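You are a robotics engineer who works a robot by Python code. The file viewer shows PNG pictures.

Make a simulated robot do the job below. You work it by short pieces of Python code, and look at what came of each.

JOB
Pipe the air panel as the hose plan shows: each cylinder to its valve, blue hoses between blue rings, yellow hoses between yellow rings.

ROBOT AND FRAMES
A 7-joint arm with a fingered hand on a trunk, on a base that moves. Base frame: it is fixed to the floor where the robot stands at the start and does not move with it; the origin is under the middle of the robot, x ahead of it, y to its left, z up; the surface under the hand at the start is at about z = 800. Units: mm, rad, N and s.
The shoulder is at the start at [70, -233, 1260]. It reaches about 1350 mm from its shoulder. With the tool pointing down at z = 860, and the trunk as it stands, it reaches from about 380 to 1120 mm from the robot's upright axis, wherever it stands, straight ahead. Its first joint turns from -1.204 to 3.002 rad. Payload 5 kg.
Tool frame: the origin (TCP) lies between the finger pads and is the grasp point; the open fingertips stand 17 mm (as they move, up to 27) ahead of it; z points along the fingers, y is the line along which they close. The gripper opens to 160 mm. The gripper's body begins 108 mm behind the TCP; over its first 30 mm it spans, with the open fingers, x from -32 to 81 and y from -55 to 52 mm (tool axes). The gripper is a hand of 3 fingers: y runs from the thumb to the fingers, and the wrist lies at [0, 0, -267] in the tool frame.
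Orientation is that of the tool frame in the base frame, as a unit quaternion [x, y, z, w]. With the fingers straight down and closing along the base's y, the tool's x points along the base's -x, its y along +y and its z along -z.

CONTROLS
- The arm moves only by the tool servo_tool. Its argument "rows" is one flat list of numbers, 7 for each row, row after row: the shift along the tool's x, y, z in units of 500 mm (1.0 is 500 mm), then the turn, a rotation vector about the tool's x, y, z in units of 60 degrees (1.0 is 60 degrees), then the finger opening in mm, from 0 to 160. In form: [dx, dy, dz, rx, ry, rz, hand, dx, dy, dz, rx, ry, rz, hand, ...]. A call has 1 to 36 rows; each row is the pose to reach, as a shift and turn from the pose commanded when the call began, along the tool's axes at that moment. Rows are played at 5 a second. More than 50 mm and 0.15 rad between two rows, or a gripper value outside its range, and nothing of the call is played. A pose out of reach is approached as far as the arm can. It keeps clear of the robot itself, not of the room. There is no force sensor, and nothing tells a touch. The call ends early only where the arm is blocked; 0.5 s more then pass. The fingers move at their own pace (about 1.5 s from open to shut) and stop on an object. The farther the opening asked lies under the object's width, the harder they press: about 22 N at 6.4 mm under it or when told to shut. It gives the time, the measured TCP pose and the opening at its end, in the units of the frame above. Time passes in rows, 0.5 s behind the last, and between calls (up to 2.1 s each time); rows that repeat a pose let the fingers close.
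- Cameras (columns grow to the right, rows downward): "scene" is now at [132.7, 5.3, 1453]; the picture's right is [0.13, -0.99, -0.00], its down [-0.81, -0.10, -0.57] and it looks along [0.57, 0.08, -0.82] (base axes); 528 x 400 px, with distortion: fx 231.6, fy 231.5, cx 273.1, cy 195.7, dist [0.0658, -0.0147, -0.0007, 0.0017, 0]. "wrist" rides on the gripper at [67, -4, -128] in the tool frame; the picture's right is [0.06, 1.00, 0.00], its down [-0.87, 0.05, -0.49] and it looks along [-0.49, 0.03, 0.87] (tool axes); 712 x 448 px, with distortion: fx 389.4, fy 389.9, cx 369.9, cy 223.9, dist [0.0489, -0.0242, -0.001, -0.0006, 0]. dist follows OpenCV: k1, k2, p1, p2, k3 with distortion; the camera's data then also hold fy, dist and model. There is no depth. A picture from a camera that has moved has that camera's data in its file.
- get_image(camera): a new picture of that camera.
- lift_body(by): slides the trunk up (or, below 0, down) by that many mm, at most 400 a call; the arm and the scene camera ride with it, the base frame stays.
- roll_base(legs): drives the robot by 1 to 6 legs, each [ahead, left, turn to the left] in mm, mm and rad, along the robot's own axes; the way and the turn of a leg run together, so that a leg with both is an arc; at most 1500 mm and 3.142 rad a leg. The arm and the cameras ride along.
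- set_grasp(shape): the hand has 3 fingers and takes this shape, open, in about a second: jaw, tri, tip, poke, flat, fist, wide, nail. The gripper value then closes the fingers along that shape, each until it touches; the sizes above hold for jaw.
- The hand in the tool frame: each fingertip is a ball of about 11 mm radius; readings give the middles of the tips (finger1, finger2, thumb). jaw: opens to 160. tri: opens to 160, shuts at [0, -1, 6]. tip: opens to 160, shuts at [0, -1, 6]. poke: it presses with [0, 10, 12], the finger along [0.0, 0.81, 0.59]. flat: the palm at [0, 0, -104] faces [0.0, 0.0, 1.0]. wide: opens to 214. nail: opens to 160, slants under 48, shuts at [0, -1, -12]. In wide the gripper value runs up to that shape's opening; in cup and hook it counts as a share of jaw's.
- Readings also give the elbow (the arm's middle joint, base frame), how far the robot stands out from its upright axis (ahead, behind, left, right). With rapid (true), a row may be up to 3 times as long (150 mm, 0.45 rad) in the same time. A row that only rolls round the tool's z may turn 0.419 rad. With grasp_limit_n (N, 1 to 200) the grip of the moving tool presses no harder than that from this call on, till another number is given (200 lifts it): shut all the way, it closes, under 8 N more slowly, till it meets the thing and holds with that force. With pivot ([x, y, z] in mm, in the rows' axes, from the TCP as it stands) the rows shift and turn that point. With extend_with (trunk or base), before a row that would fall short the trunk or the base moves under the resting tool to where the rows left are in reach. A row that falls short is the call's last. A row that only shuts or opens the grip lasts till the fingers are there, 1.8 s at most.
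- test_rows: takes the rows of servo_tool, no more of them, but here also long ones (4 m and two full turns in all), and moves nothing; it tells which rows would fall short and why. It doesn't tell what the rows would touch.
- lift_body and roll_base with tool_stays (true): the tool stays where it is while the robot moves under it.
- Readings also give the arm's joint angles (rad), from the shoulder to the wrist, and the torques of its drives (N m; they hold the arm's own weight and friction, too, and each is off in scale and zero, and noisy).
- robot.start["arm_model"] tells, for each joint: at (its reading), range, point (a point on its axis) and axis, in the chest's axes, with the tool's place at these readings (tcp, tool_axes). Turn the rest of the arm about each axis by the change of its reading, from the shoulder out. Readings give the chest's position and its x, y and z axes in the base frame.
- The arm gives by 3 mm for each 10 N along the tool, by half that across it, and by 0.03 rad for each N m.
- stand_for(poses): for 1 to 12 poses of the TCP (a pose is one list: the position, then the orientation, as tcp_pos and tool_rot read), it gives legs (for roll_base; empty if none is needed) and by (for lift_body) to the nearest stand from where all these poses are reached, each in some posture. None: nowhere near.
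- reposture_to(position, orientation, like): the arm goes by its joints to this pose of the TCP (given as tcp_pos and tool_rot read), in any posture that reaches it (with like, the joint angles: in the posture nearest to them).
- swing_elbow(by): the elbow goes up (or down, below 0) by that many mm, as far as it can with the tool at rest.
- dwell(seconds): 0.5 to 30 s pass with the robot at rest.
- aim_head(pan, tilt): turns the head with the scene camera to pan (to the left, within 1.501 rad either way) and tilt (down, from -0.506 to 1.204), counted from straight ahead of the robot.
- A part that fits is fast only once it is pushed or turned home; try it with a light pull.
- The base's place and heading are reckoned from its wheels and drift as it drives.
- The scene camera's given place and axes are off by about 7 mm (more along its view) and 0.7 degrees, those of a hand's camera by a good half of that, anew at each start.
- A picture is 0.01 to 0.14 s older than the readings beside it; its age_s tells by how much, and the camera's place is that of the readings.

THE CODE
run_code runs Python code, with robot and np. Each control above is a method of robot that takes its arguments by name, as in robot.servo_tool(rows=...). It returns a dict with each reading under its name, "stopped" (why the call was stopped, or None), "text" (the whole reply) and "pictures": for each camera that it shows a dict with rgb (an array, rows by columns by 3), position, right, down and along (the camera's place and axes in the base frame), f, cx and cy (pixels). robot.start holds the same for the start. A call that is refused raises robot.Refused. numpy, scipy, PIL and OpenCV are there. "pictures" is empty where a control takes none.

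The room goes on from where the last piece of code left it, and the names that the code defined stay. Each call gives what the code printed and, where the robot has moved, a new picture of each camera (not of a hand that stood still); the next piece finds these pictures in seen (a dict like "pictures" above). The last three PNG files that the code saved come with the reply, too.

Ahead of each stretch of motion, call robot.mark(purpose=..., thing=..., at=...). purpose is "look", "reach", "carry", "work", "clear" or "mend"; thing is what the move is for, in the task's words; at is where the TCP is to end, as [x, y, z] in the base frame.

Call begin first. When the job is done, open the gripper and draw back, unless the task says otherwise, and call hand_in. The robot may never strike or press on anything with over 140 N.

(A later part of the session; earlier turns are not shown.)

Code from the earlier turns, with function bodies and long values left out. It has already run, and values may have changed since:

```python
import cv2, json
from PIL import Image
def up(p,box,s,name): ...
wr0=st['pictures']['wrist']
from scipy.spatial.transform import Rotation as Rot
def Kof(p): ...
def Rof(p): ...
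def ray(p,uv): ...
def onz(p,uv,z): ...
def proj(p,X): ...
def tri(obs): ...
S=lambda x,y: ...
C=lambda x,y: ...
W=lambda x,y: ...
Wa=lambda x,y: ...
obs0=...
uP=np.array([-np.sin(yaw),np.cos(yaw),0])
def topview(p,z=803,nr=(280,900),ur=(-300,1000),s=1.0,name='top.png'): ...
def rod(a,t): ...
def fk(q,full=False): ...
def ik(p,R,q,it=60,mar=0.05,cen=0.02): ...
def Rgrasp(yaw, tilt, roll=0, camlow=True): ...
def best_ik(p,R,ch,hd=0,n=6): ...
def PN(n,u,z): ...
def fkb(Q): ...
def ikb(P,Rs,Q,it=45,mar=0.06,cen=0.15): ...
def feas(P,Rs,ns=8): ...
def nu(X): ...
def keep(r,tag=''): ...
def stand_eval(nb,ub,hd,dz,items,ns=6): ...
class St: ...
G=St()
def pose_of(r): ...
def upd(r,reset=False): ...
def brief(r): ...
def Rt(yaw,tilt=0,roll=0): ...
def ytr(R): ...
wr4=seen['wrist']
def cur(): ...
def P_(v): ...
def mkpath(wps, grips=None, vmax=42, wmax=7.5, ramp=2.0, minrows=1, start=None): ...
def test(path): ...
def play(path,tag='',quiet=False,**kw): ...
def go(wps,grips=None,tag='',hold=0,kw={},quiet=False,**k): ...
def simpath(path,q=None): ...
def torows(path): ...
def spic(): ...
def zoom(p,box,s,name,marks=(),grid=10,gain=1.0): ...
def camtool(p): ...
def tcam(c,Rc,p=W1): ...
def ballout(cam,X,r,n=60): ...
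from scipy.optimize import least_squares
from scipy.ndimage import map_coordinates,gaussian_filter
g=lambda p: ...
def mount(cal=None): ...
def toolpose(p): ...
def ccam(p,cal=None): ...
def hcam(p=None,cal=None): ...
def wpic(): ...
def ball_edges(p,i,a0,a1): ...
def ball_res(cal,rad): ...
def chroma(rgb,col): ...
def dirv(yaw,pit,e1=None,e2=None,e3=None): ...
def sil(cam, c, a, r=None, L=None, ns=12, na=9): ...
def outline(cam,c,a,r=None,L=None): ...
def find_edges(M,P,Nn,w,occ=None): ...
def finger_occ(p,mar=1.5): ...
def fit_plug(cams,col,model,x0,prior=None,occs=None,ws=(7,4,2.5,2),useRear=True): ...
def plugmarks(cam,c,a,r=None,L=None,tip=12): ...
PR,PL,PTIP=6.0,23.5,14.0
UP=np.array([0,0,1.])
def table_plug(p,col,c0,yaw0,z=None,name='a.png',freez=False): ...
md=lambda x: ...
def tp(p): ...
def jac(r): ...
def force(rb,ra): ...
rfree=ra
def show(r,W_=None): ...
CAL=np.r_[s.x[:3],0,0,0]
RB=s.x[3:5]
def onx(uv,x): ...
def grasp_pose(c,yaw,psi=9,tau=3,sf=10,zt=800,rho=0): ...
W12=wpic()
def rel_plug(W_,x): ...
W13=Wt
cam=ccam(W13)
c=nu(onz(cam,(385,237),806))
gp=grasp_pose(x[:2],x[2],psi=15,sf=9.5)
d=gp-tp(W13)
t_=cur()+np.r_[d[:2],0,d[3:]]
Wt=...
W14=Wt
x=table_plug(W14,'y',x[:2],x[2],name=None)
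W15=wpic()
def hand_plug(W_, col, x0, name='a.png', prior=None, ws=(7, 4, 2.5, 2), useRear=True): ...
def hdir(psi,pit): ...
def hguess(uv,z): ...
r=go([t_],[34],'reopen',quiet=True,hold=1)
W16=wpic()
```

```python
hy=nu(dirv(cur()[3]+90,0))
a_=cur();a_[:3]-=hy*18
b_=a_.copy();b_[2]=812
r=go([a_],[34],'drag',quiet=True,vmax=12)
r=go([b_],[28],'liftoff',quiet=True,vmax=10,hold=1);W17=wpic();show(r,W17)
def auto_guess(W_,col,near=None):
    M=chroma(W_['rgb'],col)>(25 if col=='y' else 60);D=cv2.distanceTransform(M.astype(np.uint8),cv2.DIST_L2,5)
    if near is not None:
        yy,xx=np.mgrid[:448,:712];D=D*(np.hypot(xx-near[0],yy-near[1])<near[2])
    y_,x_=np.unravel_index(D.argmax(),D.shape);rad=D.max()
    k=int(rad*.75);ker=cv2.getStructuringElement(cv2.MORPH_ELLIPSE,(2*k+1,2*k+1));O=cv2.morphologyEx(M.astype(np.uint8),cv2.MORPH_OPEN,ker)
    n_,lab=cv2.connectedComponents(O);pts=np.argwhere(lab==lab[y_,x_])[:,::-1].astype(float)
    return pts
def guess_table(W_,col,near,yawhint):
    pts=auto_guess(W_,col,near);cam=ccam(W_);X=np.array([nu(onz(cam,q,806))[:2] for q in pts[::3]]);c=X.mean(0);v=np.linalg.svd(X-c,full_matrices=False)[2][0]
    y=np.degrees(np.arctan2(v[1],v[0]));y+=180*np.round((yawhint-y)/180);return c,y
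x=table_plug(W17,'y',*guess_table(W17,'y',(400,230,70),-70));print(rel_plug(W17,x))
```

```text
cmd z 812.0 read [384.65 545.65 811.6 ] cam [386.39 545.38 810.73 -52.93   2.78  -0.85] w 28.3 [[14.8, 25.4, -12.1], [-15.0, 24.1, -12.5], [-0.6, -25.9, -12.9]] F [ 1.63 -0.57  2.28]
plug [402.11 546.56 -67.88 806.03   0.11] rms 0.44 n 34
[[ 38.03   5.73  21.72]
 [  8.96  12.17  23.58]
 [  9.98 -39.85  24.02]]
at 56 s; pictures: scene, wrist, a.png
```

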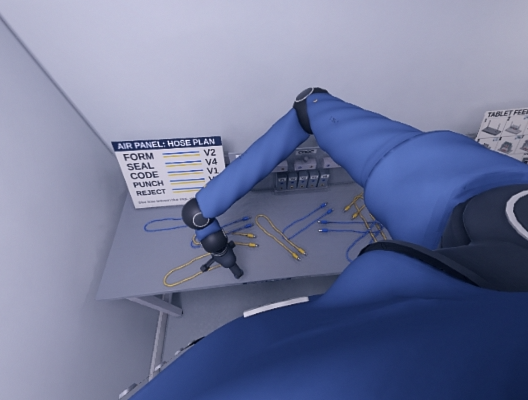

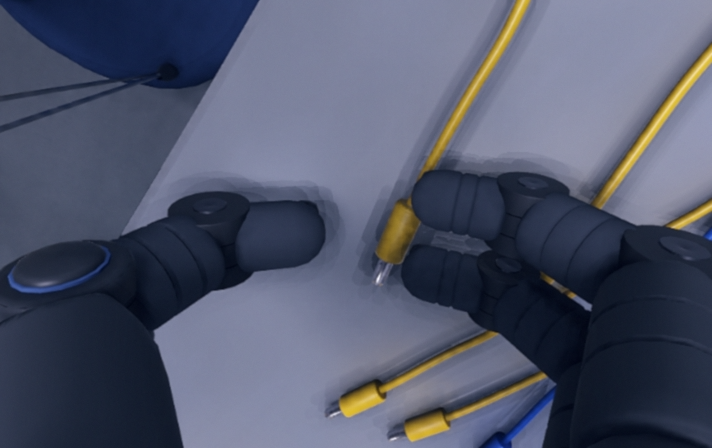

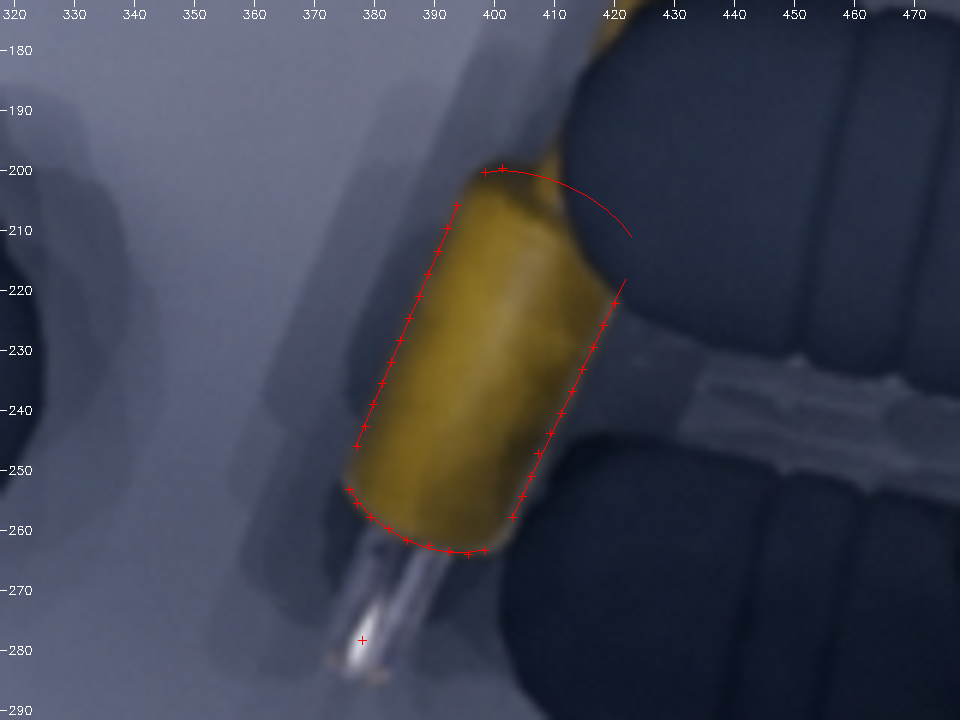

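```python
PTIP=16.;HN=12.0
gp=grasp_pose(x[:2],x[2],psi=10,sf=9.5,tau=2);print(gp,'now',tp(W17),cur())
d=gp-tp(W17);t_=cur()+np.r_[d[:2],0,d[3:]];t_[2]=799.5
m_=t_.copy();m_[2]=810
robot.mark(purpose='reach',thing='yellow hose for FORM, first plug',at=list(P_(t_)))
r=go([m_,t_],[25,25],'down',quiet=True,vmax=8,hold=1);W18=wpic();show(r,W18)
x=table_plug(W18,'y',x[:2],x[2],name=None);print(rel_plug(W18,x))
r=go([t_],[0],'close',quiet=True,hold=6,kw=dict(grasp_limit_n=5));W19=wpic();show(r,W19)
zoom(W18,(290,160,450,310),6,'b.png',gain=2)
h=hand_plug(W19,'y',[*hguess((362,245),-6),10,0],name='a.png')
```

```text
[397.42 555.27 800.9  -57.88   1.97  -0.35] now [386.39 545.38 810.73 -52.93   2.78  -0.85] [384.77 545.63 812.   -53.04   2.8   -0.98]
cmd z 799.5 read [394.88 554.29 800.  ] cam [396.   554.93 799.04 -57.88   1.9   -0.49] w 25.8 [[14.8, 23.0, -11.9], [-15.1, 23.3, -12.5], [0.3, -24.4, -13.0]] F [ 0.68  2.24 -2.42]
plug [401.62 545.96 -68.53 806.2    0.33] rms 0.34 n 37
[[ 41.35  17.94  10.25]
 [ 12.06  23.78  11.84]
 [ 18.38 -25.95  12.24]]
cmd z 799.5 read [395.01 553.92 799.7 ] cam [396.19 554.6  798.78 -57.86   1.93  -0.52] w 2.2 [[14.5, 6.1, -12.3], [-14.3, 12.0, -11.9], [-0.1, -16.3, -12.7]] F [2.33 1.38 1.46]
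in hand [-32.16  -1.14  21.91  13.87 -15.08] rms 1.78 n 29
at 59 s; pictures: scene, wrist, b.png, a.png
```

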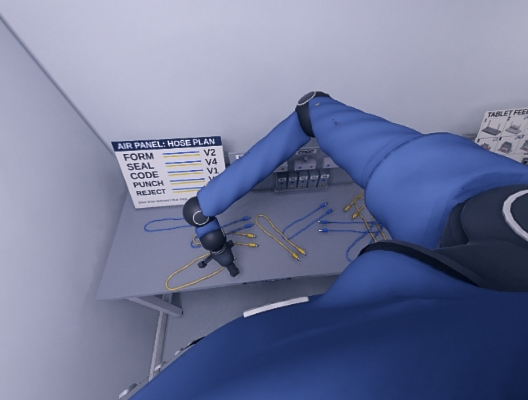

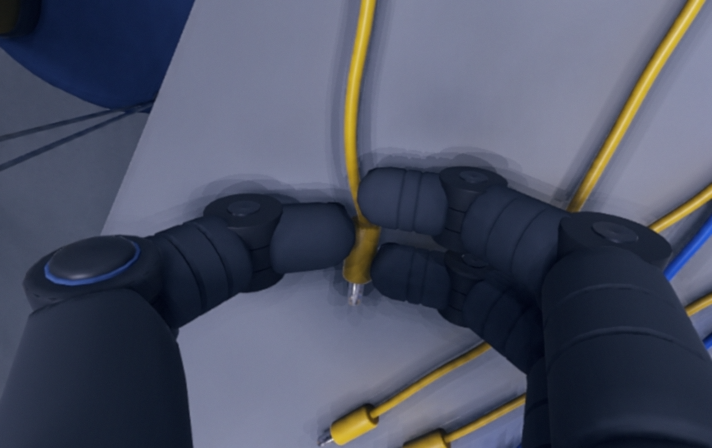

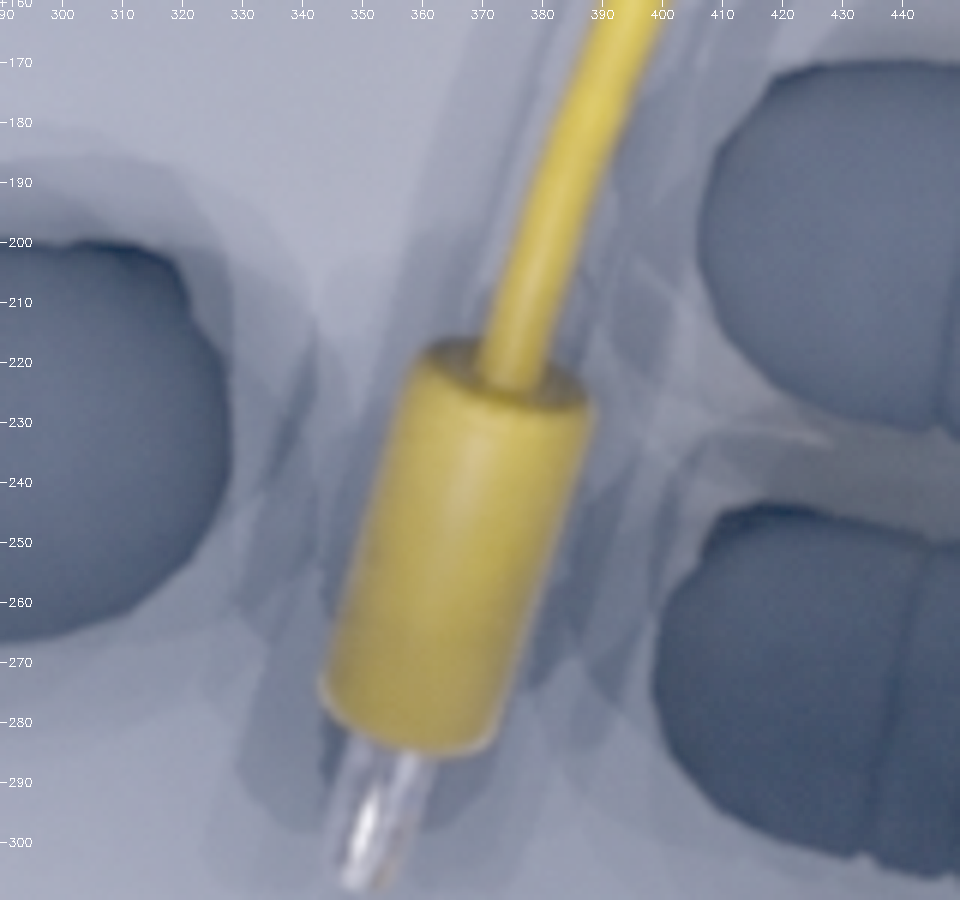

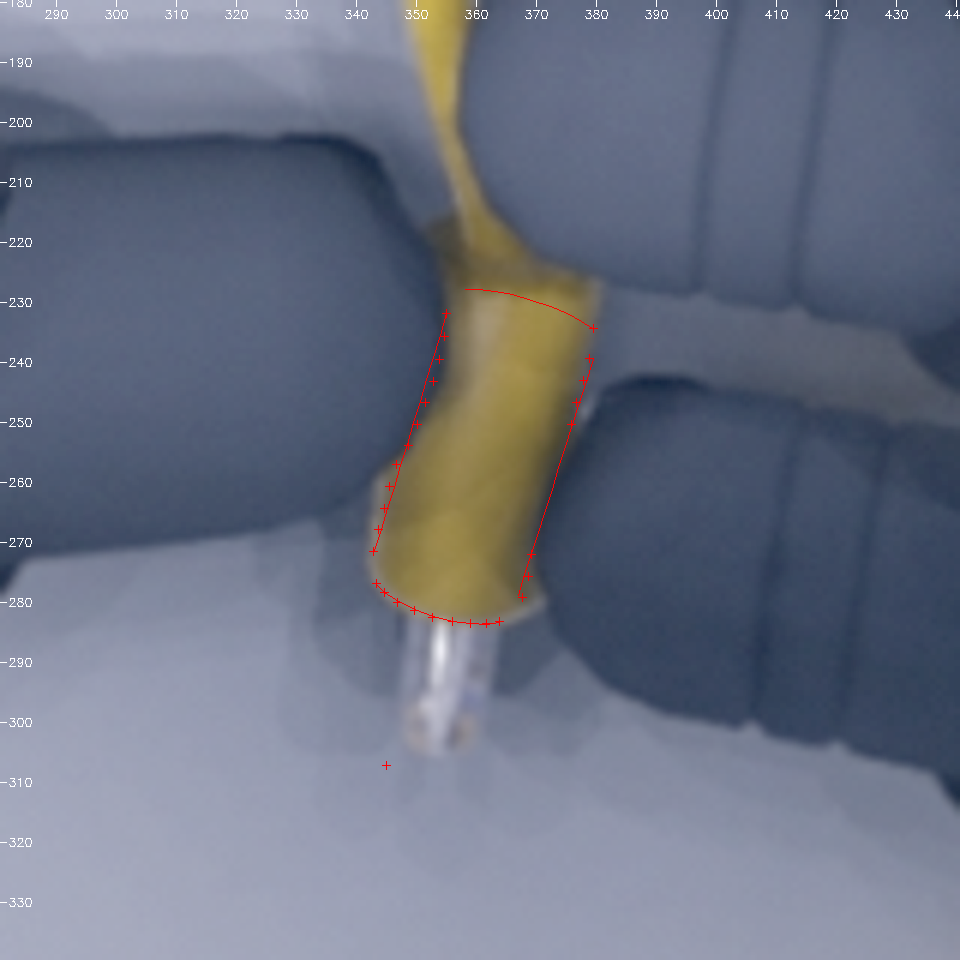

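```python
robot.mark(purpose='carry',thing='yellow hose plug to FORM yellow port',at=list(PN(690,431,980)))
t_[2]=840;r=go([t_],[0],'lift',vmax=8,quiet=True,hold=1);W20=wpic();show(r,W20)
zoom(W20,(290,170,440,330),6,'a.png',gain=1.7);
```

```text
cmd z 840.0 read [394.99 555.5  839.3 ] cam [396.97 555.33 838.61 -57.88   2.04  -0.59] w 0.0 [[14.9, 5.3, -11.6], [-14.4, 11.8, -11.7], [0.4, -15.0, -13.3]] F [-0.8  -0.85  1.72]
at 62 s; pictures: scene, wrist, a.png
```

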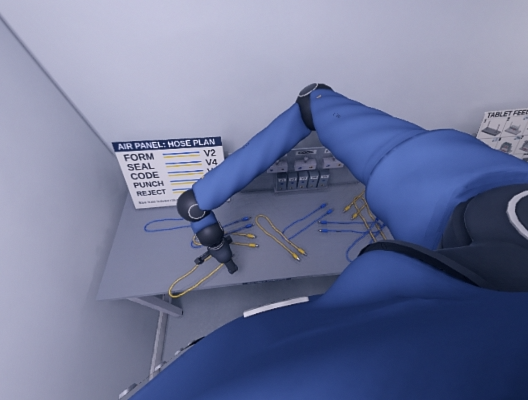

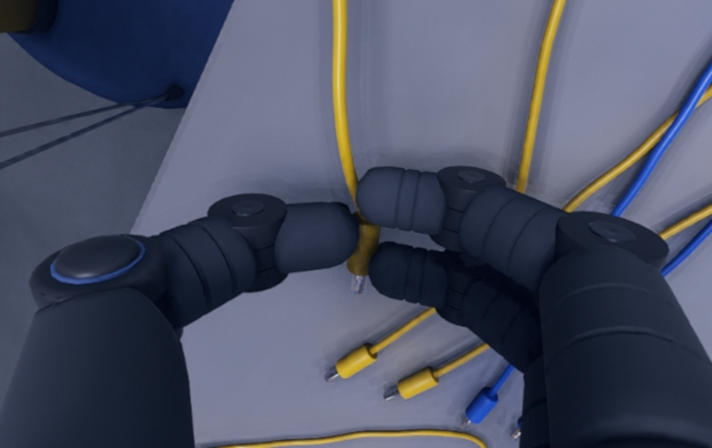

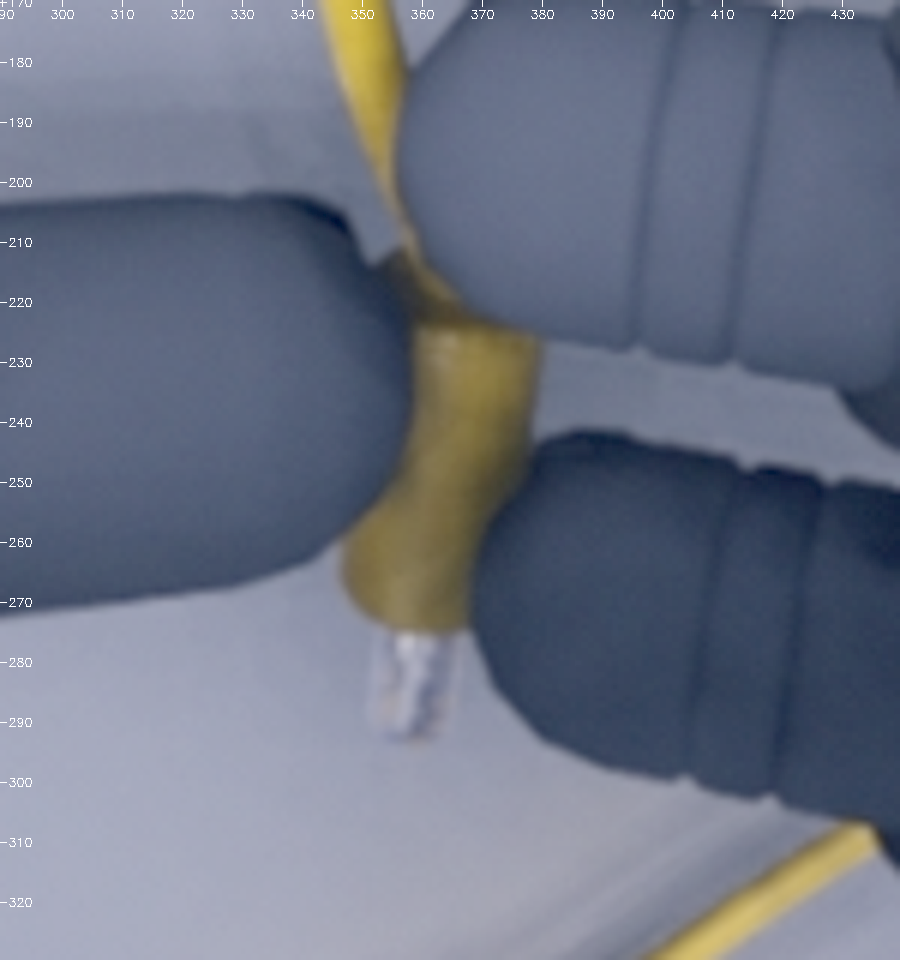

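```python
def finger_mask(W_):
    a=gaussian_filter(W_['rgb'].astype(float),(.7,.7,0));cam=hcam();L=a.mean(2)
    geo=np.zeros(L.shape,np.uint8);ref=[]
    for i,X in enumerate(W_['tips']):
        sg=-1 if i==2 else 1
        for t in np.linspace(0,1,5):
            Y=X+t*np.array([0,sg*23,-7]);cv2.fillConvexPoly(geo,np.round(ballout(cam,Y,RB[int(i==2)]+2.5,24)).astype(np.int32),1)
        c=proj(cam,X+[0,sg*4,0]).astype(int);ref.append(np.percentile(L[c[1]-10:c[1]+10,c[0]-10:c[0]+10],80))
    thr=max(ref)*1.22
    return (geo>0)&(L<thr)&(chroma(a,'y')<2)&(chroma(a,'b')<62)
def fit_hand(W_,col,x0,name='a.png',pz=(None,5),pp=(None,20),ws=(5,3,2,2),extra=None):
    cam=hcam(W_);FM=cv2.dilate(finger_mask(W_).astype(np.uint8),np.ones((5,5),np.uint8))>0
    M=chroma(W_['rgb'],col);Lum=np.log(W_['rgb'].astype(float)[...,(0 if col=='y' else 2)]+15)*100
    md=lambda x:(np.array(x[:3]),hdir(x[3],x[4]));x=np.array(x0,float)
    z0=x0[2] if pz[0] is None else pz[0];p0=x0[4] if pp[0] is None else pp[0]
    def rim(x):
        c,a=md(x);v=cam['position']-c;w=v-(v@a)*a;w/=np.linalg.norm(w);s=np.cross(a,w);th=np.linspace(-1.1,1.1,9)
        q=proj(cam,c-a*PL/2+PR*(np.outer(np.cos(th),w)+np.outer(np.sin(th),s)));t=np.gradient(q,axis=0);n=np.c_[t[:,1],-t[:,0]];n/=np.linalg.norm(n,axis=1)[:,None]
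        n*=np.sign(((q-proj(cam,c))*n).sum(1))[:,None];return q,n
    occ=lambda E:FM[np.clip(np.round(E[:,1]).astype(int),0,447),np.clip(np.round(E[:,0]).astype(int),0,711)]
    def outl(x):
        S_=[proj(cam,q) for q in sil(cam,*md(x),ns=24,na=15)];cen=proj(cam,x[:3]);Nn=[]
        for q in S_:
            t=np.gradient(q,axis=0);n=np.c_[t[:,1],-t[:,0]];n/=np.linalg.norm(n,axis=1)[:,None]+1e-9;Nn.append(n*np.sign(((q-cen)*n).sum(1))[:,None])
        return np.vstack(S_),np.vstack(Nn)
    for w in ws:
        P,Nn=outl(x);E,ok=find_edges(M,P,Nn,w,occ);ok&=~occ(P);ok[-12:-3]=False
        P2,N2=rim(x);E2,ok2=find_edges(Lum,P2,N2,w,occ);ok2&=~occ(P2)
        res=lambda x:np.r_[((outl(x)[0]-E)*Nn).sum(1)[ok]/.4,((rim(x)[0]-E2)*N2).sum(1)[ok2]/.6,(x[2]-z0)/pz[1],(x[4]-p0)/pp[1],extra(x) if extra else []]
        s=least_squares(res,x,loss='soft_l1');x=s.x
    sd=np.sqrt(np.diag(np.linalg.inv(s.jac.T@s.jac)));c,a=md(x)
    print('in hand',x,'sd',sd,'rms',round(np.std(s.fun),2),'n',ok.sum(),ok2.sum(),'nose',c+a*(PL/2+PTIP))
    if name:
        q=proj(cam,c);zoom(W_,(q[0]-70,q[1]-65,q[0]+70,q[1]+85),6,name,plugmarks(cam,c,a,tip=PTIP)+[rim(x)[0]]+list(E[ok])+list(E2[ok2]),gain=1.7)
    return x
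h18=fit_hand(W18,'y',[*hguess((365,251),-7),10,2],'a.png')
h19=fit_hand(W19,'y',[*hguess((362,249),-7),4,3],'b.png')
h20=fit_hand(W20,'y',[*hguess((363,243),-5),2,12],'c.png')
```

```text
in hand [-11.15  -0.06  -6.24  10.99  -0.59] sd [0.29 0.03 0.43 0.27 1.22] rms 0.2 n 69 0 nose [-38.39  -5.35  -6.53]
in hand [-9.43 -1.98 -7.03  2.43 -3.53] sd [2.48 0.26 3.32 1.77 2.79] rms 0.24 n 12 3 nose [-37.11  -3.15  -8.74]
in hand [-8.31 -1.49 -4.87 -1.86 12.04] sd [ 4.26  0.32  4.99  3.39 19.61] rms 0.27 n 8 0 nose [-35.43  -0.61   0.91]
at 62 s; pictures: a.png, b.png, c.png
```

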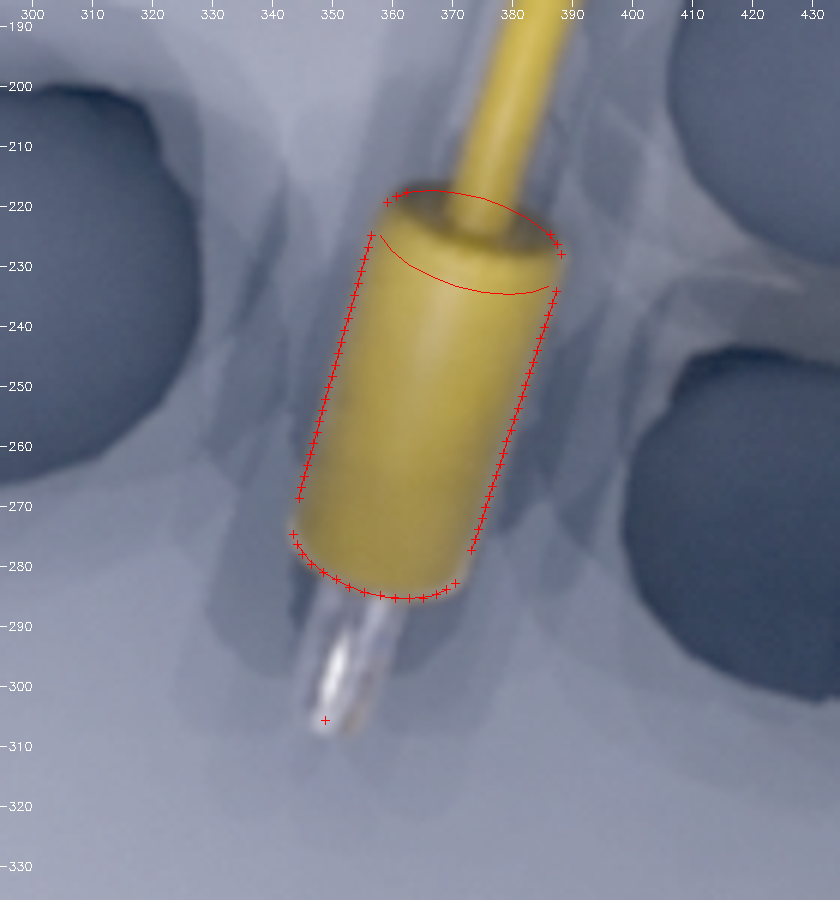

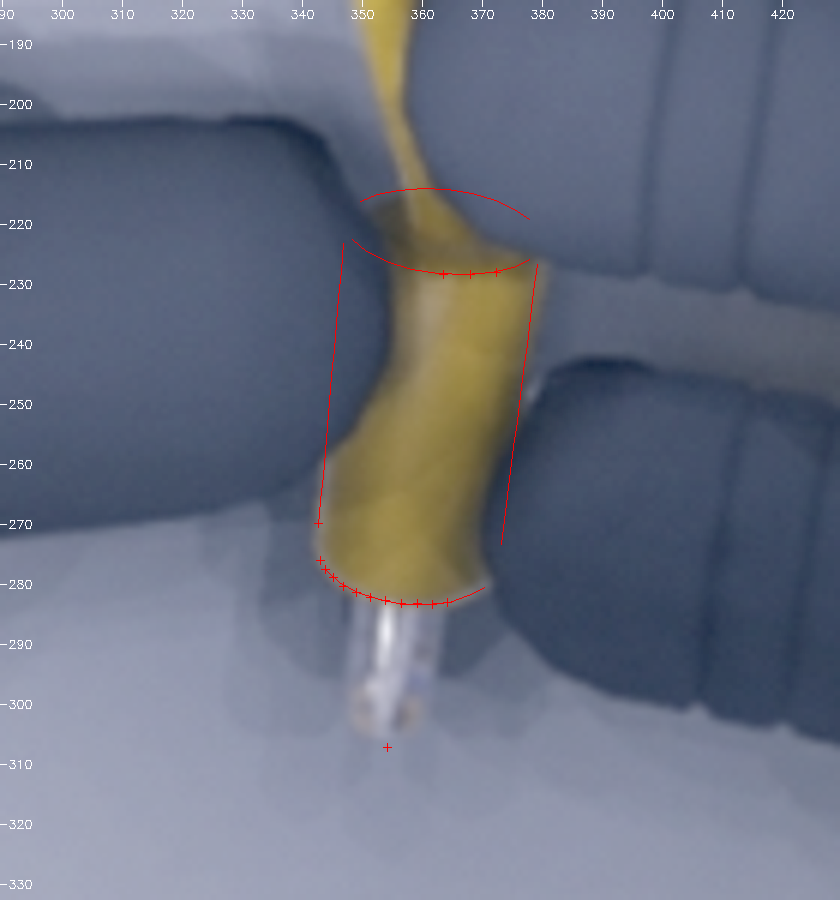

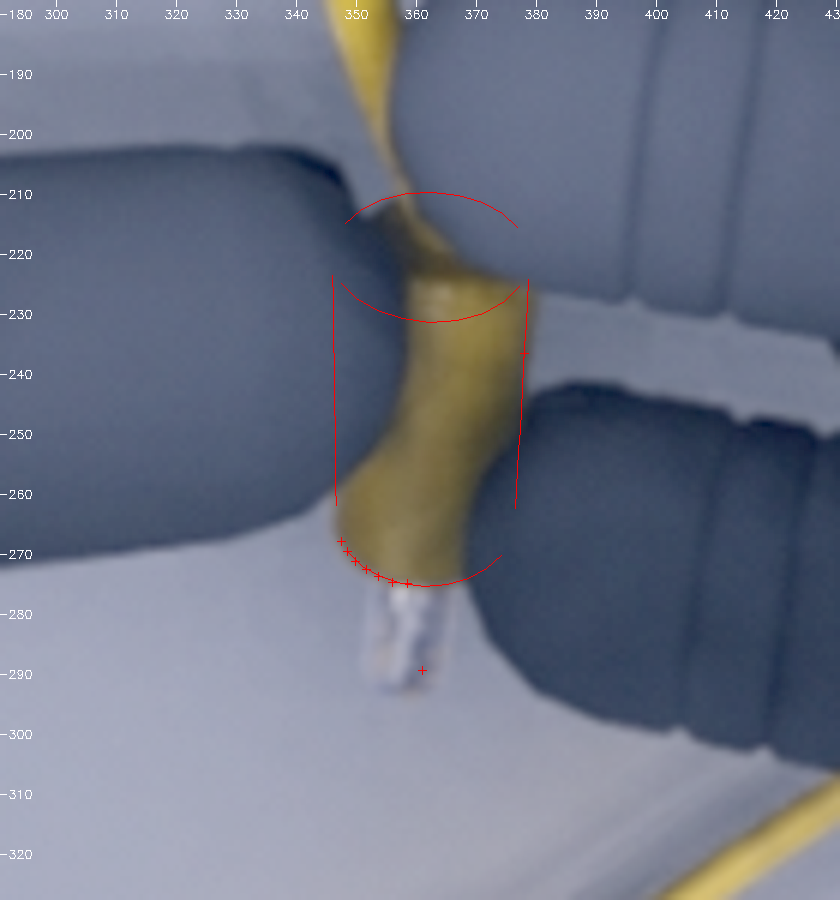

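```python
c4=ccam(wr4)
zoom(wr4,(0,10,300,180),5,'a.png',grid=20)
for nm,uv in [('FORMy',(202,126.5)),('FORMb',(259,147)),('SEALy',(40,66)),('SEALb',(108,91))]:
    print(nm,nu(onz(c4,uv,985)))
def ins_pose(nose,h,roll=0,dpit=0,dyaw=0):
    # tool pose that puts the nose at (n,u,z) with the plug along the panel normal
    c=np.array(h[:3]);a=hdir(h[3],h[4]);m=np.cross([0,0,-1.],a);m/=np.linalg.norm(m);B=np.array([a,m,np.cross(a,m)]).T
    aw=dirv(dyaw,dpit);mw=np.cross(UP,aw);mw/=np.linalg.norm(mw);R=rod(aw,np.radians(roll))@np.array([aw,mw,np.cross(aw,mw)]).T@B.T
    return np.r_[nu(PN(*nose)-R@(c+a*(PL/2+PTIP))),ytr(R)]
h=np.array([-8.0,-1.5,-4.0,2,11])
v=ins_pose((640,420,985),h);print(v)
p=mkpath([[450,530,900,-42,4,0],v],vmax=36,wmax=6.5,ramp=3);print(len(p));test(p)
r=play(p,'carry');W21=wpic()
```

```text
FORMy [708.72 426.17 985.  ]
FORMb [707.52 473.97 985.  ]
SEALy [710.08 304.82 985.  ]
SEALb [709.24 353.46 985.  ]
[605.11 421.22 979.54   1.96  10.99  -0.38]
13
every row is in reach
fingertips at the last pose, as now bent (base frame): [[696.0, 209.0, 987.0], [726.0, 206.0, 993.0], [703.0, 185.0, 992.0]]
t 64.7 nuz [605.15 419.66 978.1 ] ytr [ 1.94 11.09 -0.41] w 0.0 tips [[15.2, 6.3, -11.8], [-14.4, 11.8, -11.7], [0.4, -15.0, -13.3]] stopped None
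   q [1.557, 0.665, -2.053, 2.129, -1.192, -0.457, 1.723] tau [42.22, 2.1, 16.07, -2.39, 0.13, 0.09, -0.36] elbow [ 647.48   51.5  1508.9 ] trunk [-929.0, 11.0]
   err nuz [ 0.04 -1.56 -1.44] ang [-0.02  0.1  -0.03]
at 65 s; pictures: scene, wrist, a.png
```

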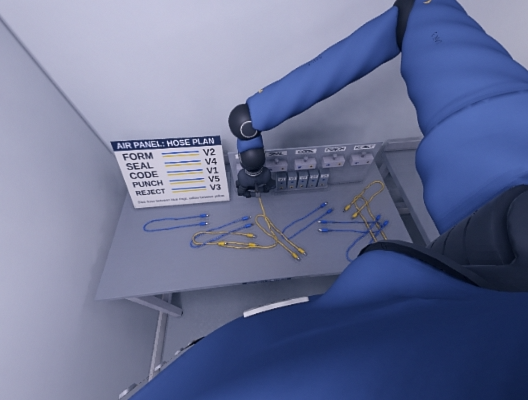

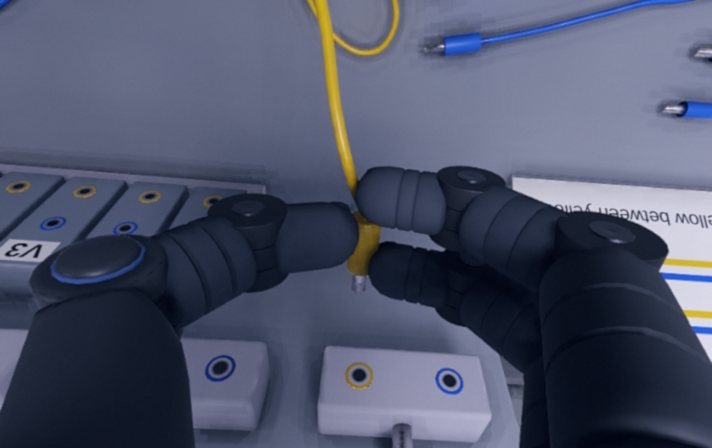

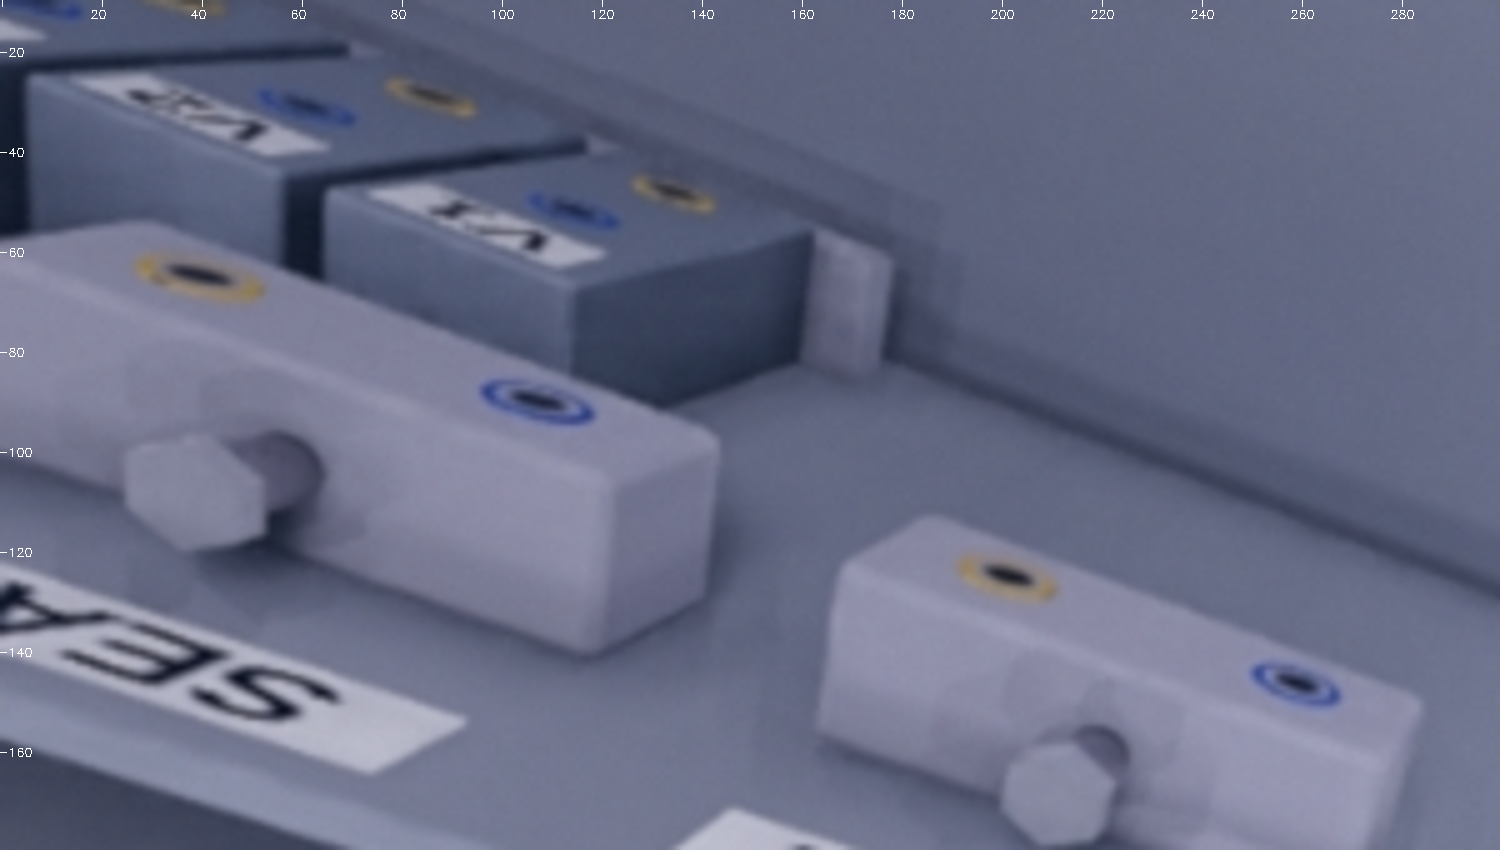

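```python
CYL=['FORM','SEAL','CODE','PUNCH','REJECT']
PP=np.array([709.,206.5,0.,985.,883.,845.,121.5,24.,49.,0.])  # n,u,yaw(deg),z cyl,z blue,z yellow,cyl pitch,half,valve pitch,valve u offset
def port(k,P=None):
    P=PP if P is None else P
    if k[0]=='V': du=(3-int(k[1]))*P[8]+P[9];z=P[4] if k[-1]=='b' else P[5]
    else: du=(2-CYL.index(k[:-1]))*P[6]+(P[7] if k[-1]=='b' else -P[7]);z=P[3]
    a=np.radians(P[2]);return np.array([P[0]-du*np.sin(a),P[1]+du*np.cos(a),z])
PORTS=[c+s for c in CYL+['V1','V2','V3','V4','V5'] for s in 'yb']
def rect(cam,c,half=14,s=4):
    g=np.arange(-half,half+1e-6,1/s);DU,DZ=np.meshgrid(-g,-g)
    X=PN(*c)+DU[...,None]*uP+DZ[...,None]*UP;uv=proj(cam,X.reshape(-1,3)).reshape(*DU.shape,2).astype(np.float32)
    return cv2.remap(cam['rgb'],uv[...,0],uv[...,1],cv2.INTER_CUBIC),g
def find_port(cam,c,col,srch=7):
    im,g=rect(cam,c,srch+10);im=im.astype(np.float32);gg=np.arange(-10,10.01,.25);rr=np.hypot(*np.meshgrid(gg,gg))
    Th=gaussian_filter((rr<4.0)*1.-(rr>=4.0)*(rr<6)*.8,2).astype(np.float32);Tr=gaussian_filter(((rr>5.8)&(rr<8))*1.,2).astype(np.float32)
    a=cv2.matchTemplate(-im.mean(2),Th,cv2.TM_CCOEFF_NORMED);b=cv2.matchTemplate(chroma(im,col).astype(np.float32),Tr,cv2.TM_CCOEFF_NORMED)
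    sc=a+b;i,j=np.unravel_index(sc.argmax(),sc.shape)
    if min(i,j)==0 or max(i,j)==len(sc)-1:return None,0,0
    f=lambda l,m,r:.5*(l-r)/(l-2*m+r)
    di=i+f(*sc[i-1:i+2,j]);dj=j+f(*sc[i,j-1:j+2])
    return proj(cam,PN(c[0],c[1]+srch-dj/4,c[2]+srch-di/4)),a[i,j],b[i,j]
def detect(cam,P=None,srch=7,off=np.zeros(3),thr=(.55,.55)):
    o={}
    for k in PORTS:
        c=port(k,P)+off;X=PN(*c)
        if (X-cam['position'])@cam['along']<40:continue
        v=(X-cam['position'])@Rof(cam)
        if abs(v[0]/v[2])>1.1 or abs(v[1]/v[2])>.7:continue
        uv=proj(cam,X)
        if not(8<uv[0]<704 and 6<uv[1]<442):continue
        q,a,b=find_port(cam,c,k[-1],srch)
        if q is not None and a>thr[0] and b>thr[1]:o[k]=q
    return o
c21=ccam(W21);o21=detect(c21,srch=10);print(o21)
o4=detect(ccam(wr4),srch=10,thr=(.4,.4));print(o4)
for k in o21:
    if k in o4: X,e=tri([(c21,o21[k]),(ccam(wr4),o4[k])]);print(k,nu(X),e[0])
Image.fromarray(np.hstack([rect(c21,nu(tri([(c21,o21[k]),(ccam(wr4),o4[k])])[0]),20,15)[0] for k in('FORMy','FORMb')])).save('a.png')
zoom(W21,(0,160,500,448),3,'b.png',list(o21.values()),grid=50);
```

```text
{'FORMy': array([358.75, 374.79]), 'FORMb': array([449.01, 380.35]), 'SEALb': array([219.85, 367.39]), 'V2y': array([149.45, 196.05]), 'V3y': array([ 84.38, 191.01]), 'V3b': array([ 52.4 , 222.81]), 'V4y': array([ 18.46, 185.95])}
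{'FORMy': array([201.21, 124.74]), 'FORMb': array([258.95, 146.19]), 'SEALy': array([39.69, 64.69]), 'SEALb': array([107.16,  89.72]), 'V1y': array([134.34,  48.09]), 'V1b': array([114.19,  51.59]), 'V2y': array([85.88, 28.77]), 'V2b': array([60.93, 30.72])}
FORMy [706.26 426.08 988.11] 0.1347054871341211
FORMb [705.41 474.3  988.33] 0.08431605749538418
SEALb [707.33 353.7  987.91] 0.5169079638180741
V2y [710.32 256.76 847.95] 0.8958280100898506
at 65 s; pictures: a.png, b.png
```

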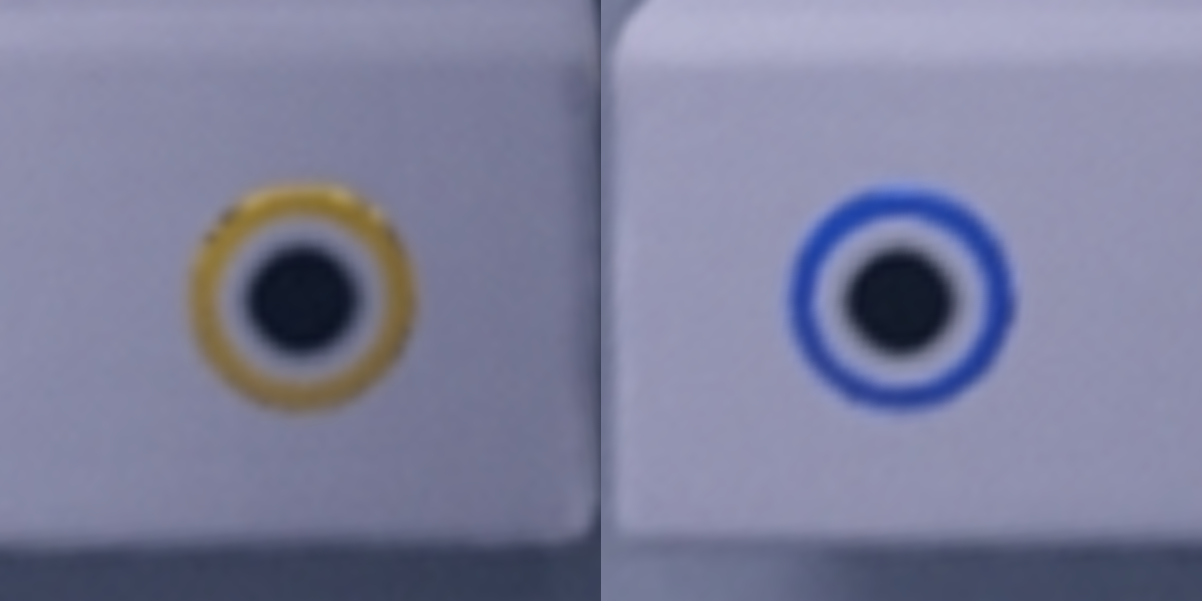

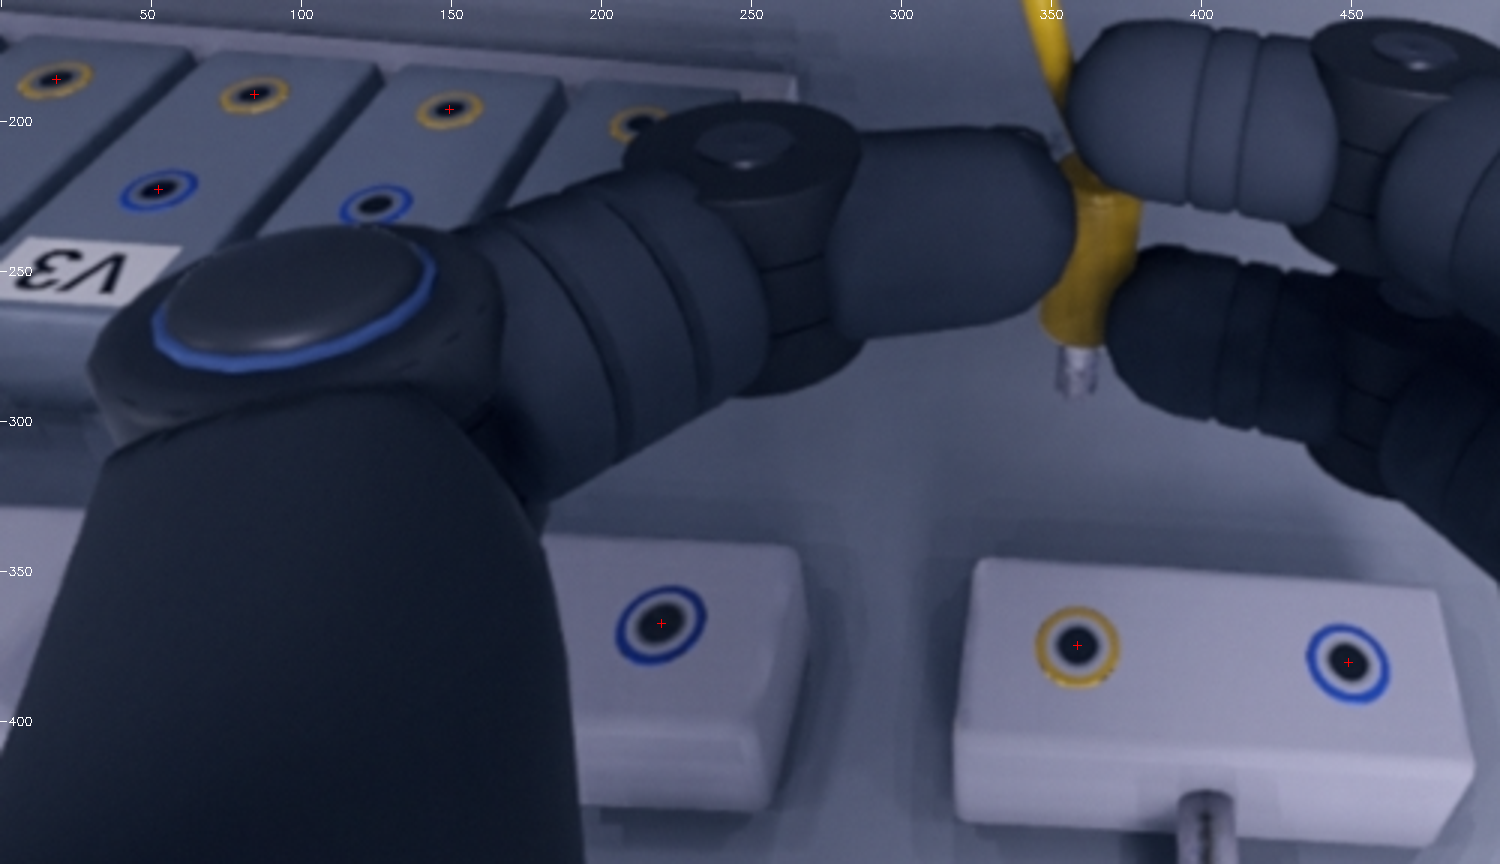

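```python
VIEWS=[]  # (picture, detections, pose prior sd in mm)
def camd(p,cal,d):
    c=ccam(p,cal);Rd=Rot.from_rotvec(d[3:6]).as_matrix();o=tcam(c['position']+d[:3],Rd@Rof(c),p);o['rgb']=p['rgb'];return o
def ba(fitcal=True):
    global PP,CAL,RB
    n=len(VIEWS);cal0=CAL.copy()
    def res(x):
        P=x[:10];cal=x[10:16];o=[]
        for i,(p,det,sd) in enumerate(VIEWS):
            d=x[18+6*i:24+6*i]*[1,1,1,1e-3,1e-3,1e-3];ks=list(det)
            o+=[((proj(camd(p,cal*[1,1,1,1e-3,1e-3,1e-3],d),[PN(*port(k,P)) for k in ks]).reshape(-1,2)-[det[k] for k in ks])/.25).ravel(),d[:3]/sd,d[3:]/(.0025*sd)]
        if fitcal:
            c=cal*[1,1,1,1e-3,1e-3,1e-3];cam=hcam(None,c)
            o+=[cal[:3]/4,cal[3:]/5,(proj(cam,BREF)-BUV).ravel()/.7,[((BREF[0]-cam['position'])@cam['along']-BDEP)/1.5]]
        else: o+=[(cal-cal0*[1,1,1,1e3,1e3,1e3])*1e3]
        o+=[x[16:18],[P[9]/1.]]
        return np.concatenate(o)
    s=least_squares(res,np.r_[PP,CAL*[1,1,1,1e3,1e3,1e3],0,0,np.zeros(6*n)],loss='soft_l1');PP=s.x[:10].copy();CAL=s.x[10:16]*[1,1,1,1e-3,1e-3,1e-3]
    sd=np.sqrt(np.diag(np.linalg.inv(s.jac.T@s.jac)))
    print('PP',PP,'\nsd',sd[:10],'\nCAL',s.x[10:16],sd[10:16],'rms',np.std(s.fun));return s.x[18:].reshape(-1,6)
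BREF=np.array([[0,-20,-3.],[0,20,-3.]]);BUV=proj(hcam(),BREF);BDEP=(BREF[0]-hcam()['position'])@hcam()['along']
o0={k:np.array(v[1]) for k,v in obs0.items()}
PP[0]=714.;PP[1]=211
o0=detect(ccam(wr0),srch=12,thr=(.35,.35));print(list(o0))
PP[0]=708.;PP[1]=206.5;PP[3:6]=[988,886,848]
o21=detect(c21,srch=8,thr=(.5,.45))
VIEWS=[(wr0,o0,6.),(wr4,o4,.7),(W21,o21,.7)]
print(ba())
pt=port('FORMy');print(pt)
v=ins_pose(pt-[15,0,0],h,dyaw=PP[2])
r=go([v],None,'approach',vmax=25,hold=1,quiet=True);W22=wpic();show(r,W22)
o22=detect(ccam(W22),srch=6);VIEWS.append((W22,o22,.7));print(list(o22));print(ba())
zoom(W22,(290,190,470,370),5,'a.png',gain=1.5);
```

```text
['PUNCHy', 'REJECTy', 'REJECTb', 'V5b']
PP [706.97 210.27   0.74 988.4  888.74 850.9  119.67  23.92  47.76   0.03] 
sd [1.56 1.41 0.24 1.37 1.86 2.05 0.55 0.12 0.29 0.49] 
CAL [ 4.14  1.21 -3.97  0.57  7.84  1.35] [0.61 0.49 0.91 2.18 2.68 3.97] rms 0.31660711150404847
[[ 2.36  5.9   0.84  1.37  0.07  0.4 ]
 [-0.14  0.09  0.1  -0.12  0.54 -0.58]
 [ 0.11 -0.15 -0.11 -0.03 -0.02  0.38]]
[704.17 425.67 988.4 ]
cmd z 982.9 read [652.39 425.09 981.7 ] cam [654.89 425.74 982.09   2.67  11.04  -0.4 ] w 0.0 [[15.2, 6.3, -11.8], [-14.4, 11.8, -11.7], [0.4, -15.0, -13.3]] F [-7.15 -2.3   3.47]
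['V1y', 'V1b', 'V2y', 'V2b', 'V3y']
PP [707.27 210.73   0.79 988.35 888.7  850.93 119.63  23.91  47.75   0.08] 
sd [1.46 1.27 0.23 1.23 1.62 1.81 0.53 0.12 0.28 0.45] 
CAL [ 4.1   1.12 -3.95  0.32  7.99  0.64] [0.59 0.48 0.91 2.11 2.45 3.77] rms 0.3141787235056131
[[ 2.8   6.18  0.76  1.35 -0.14  0.59]
 [-0.07  0.24  0.06  0.04  0.33 -0.33]
 [ 0.34  0.04 -0.17 -0.   -0.12  0.66]
 [-0.29 -0.36  0.1  -0.09  0.28 -0.43]]
at 66 s; pictures: scene, wrist, a.png
```

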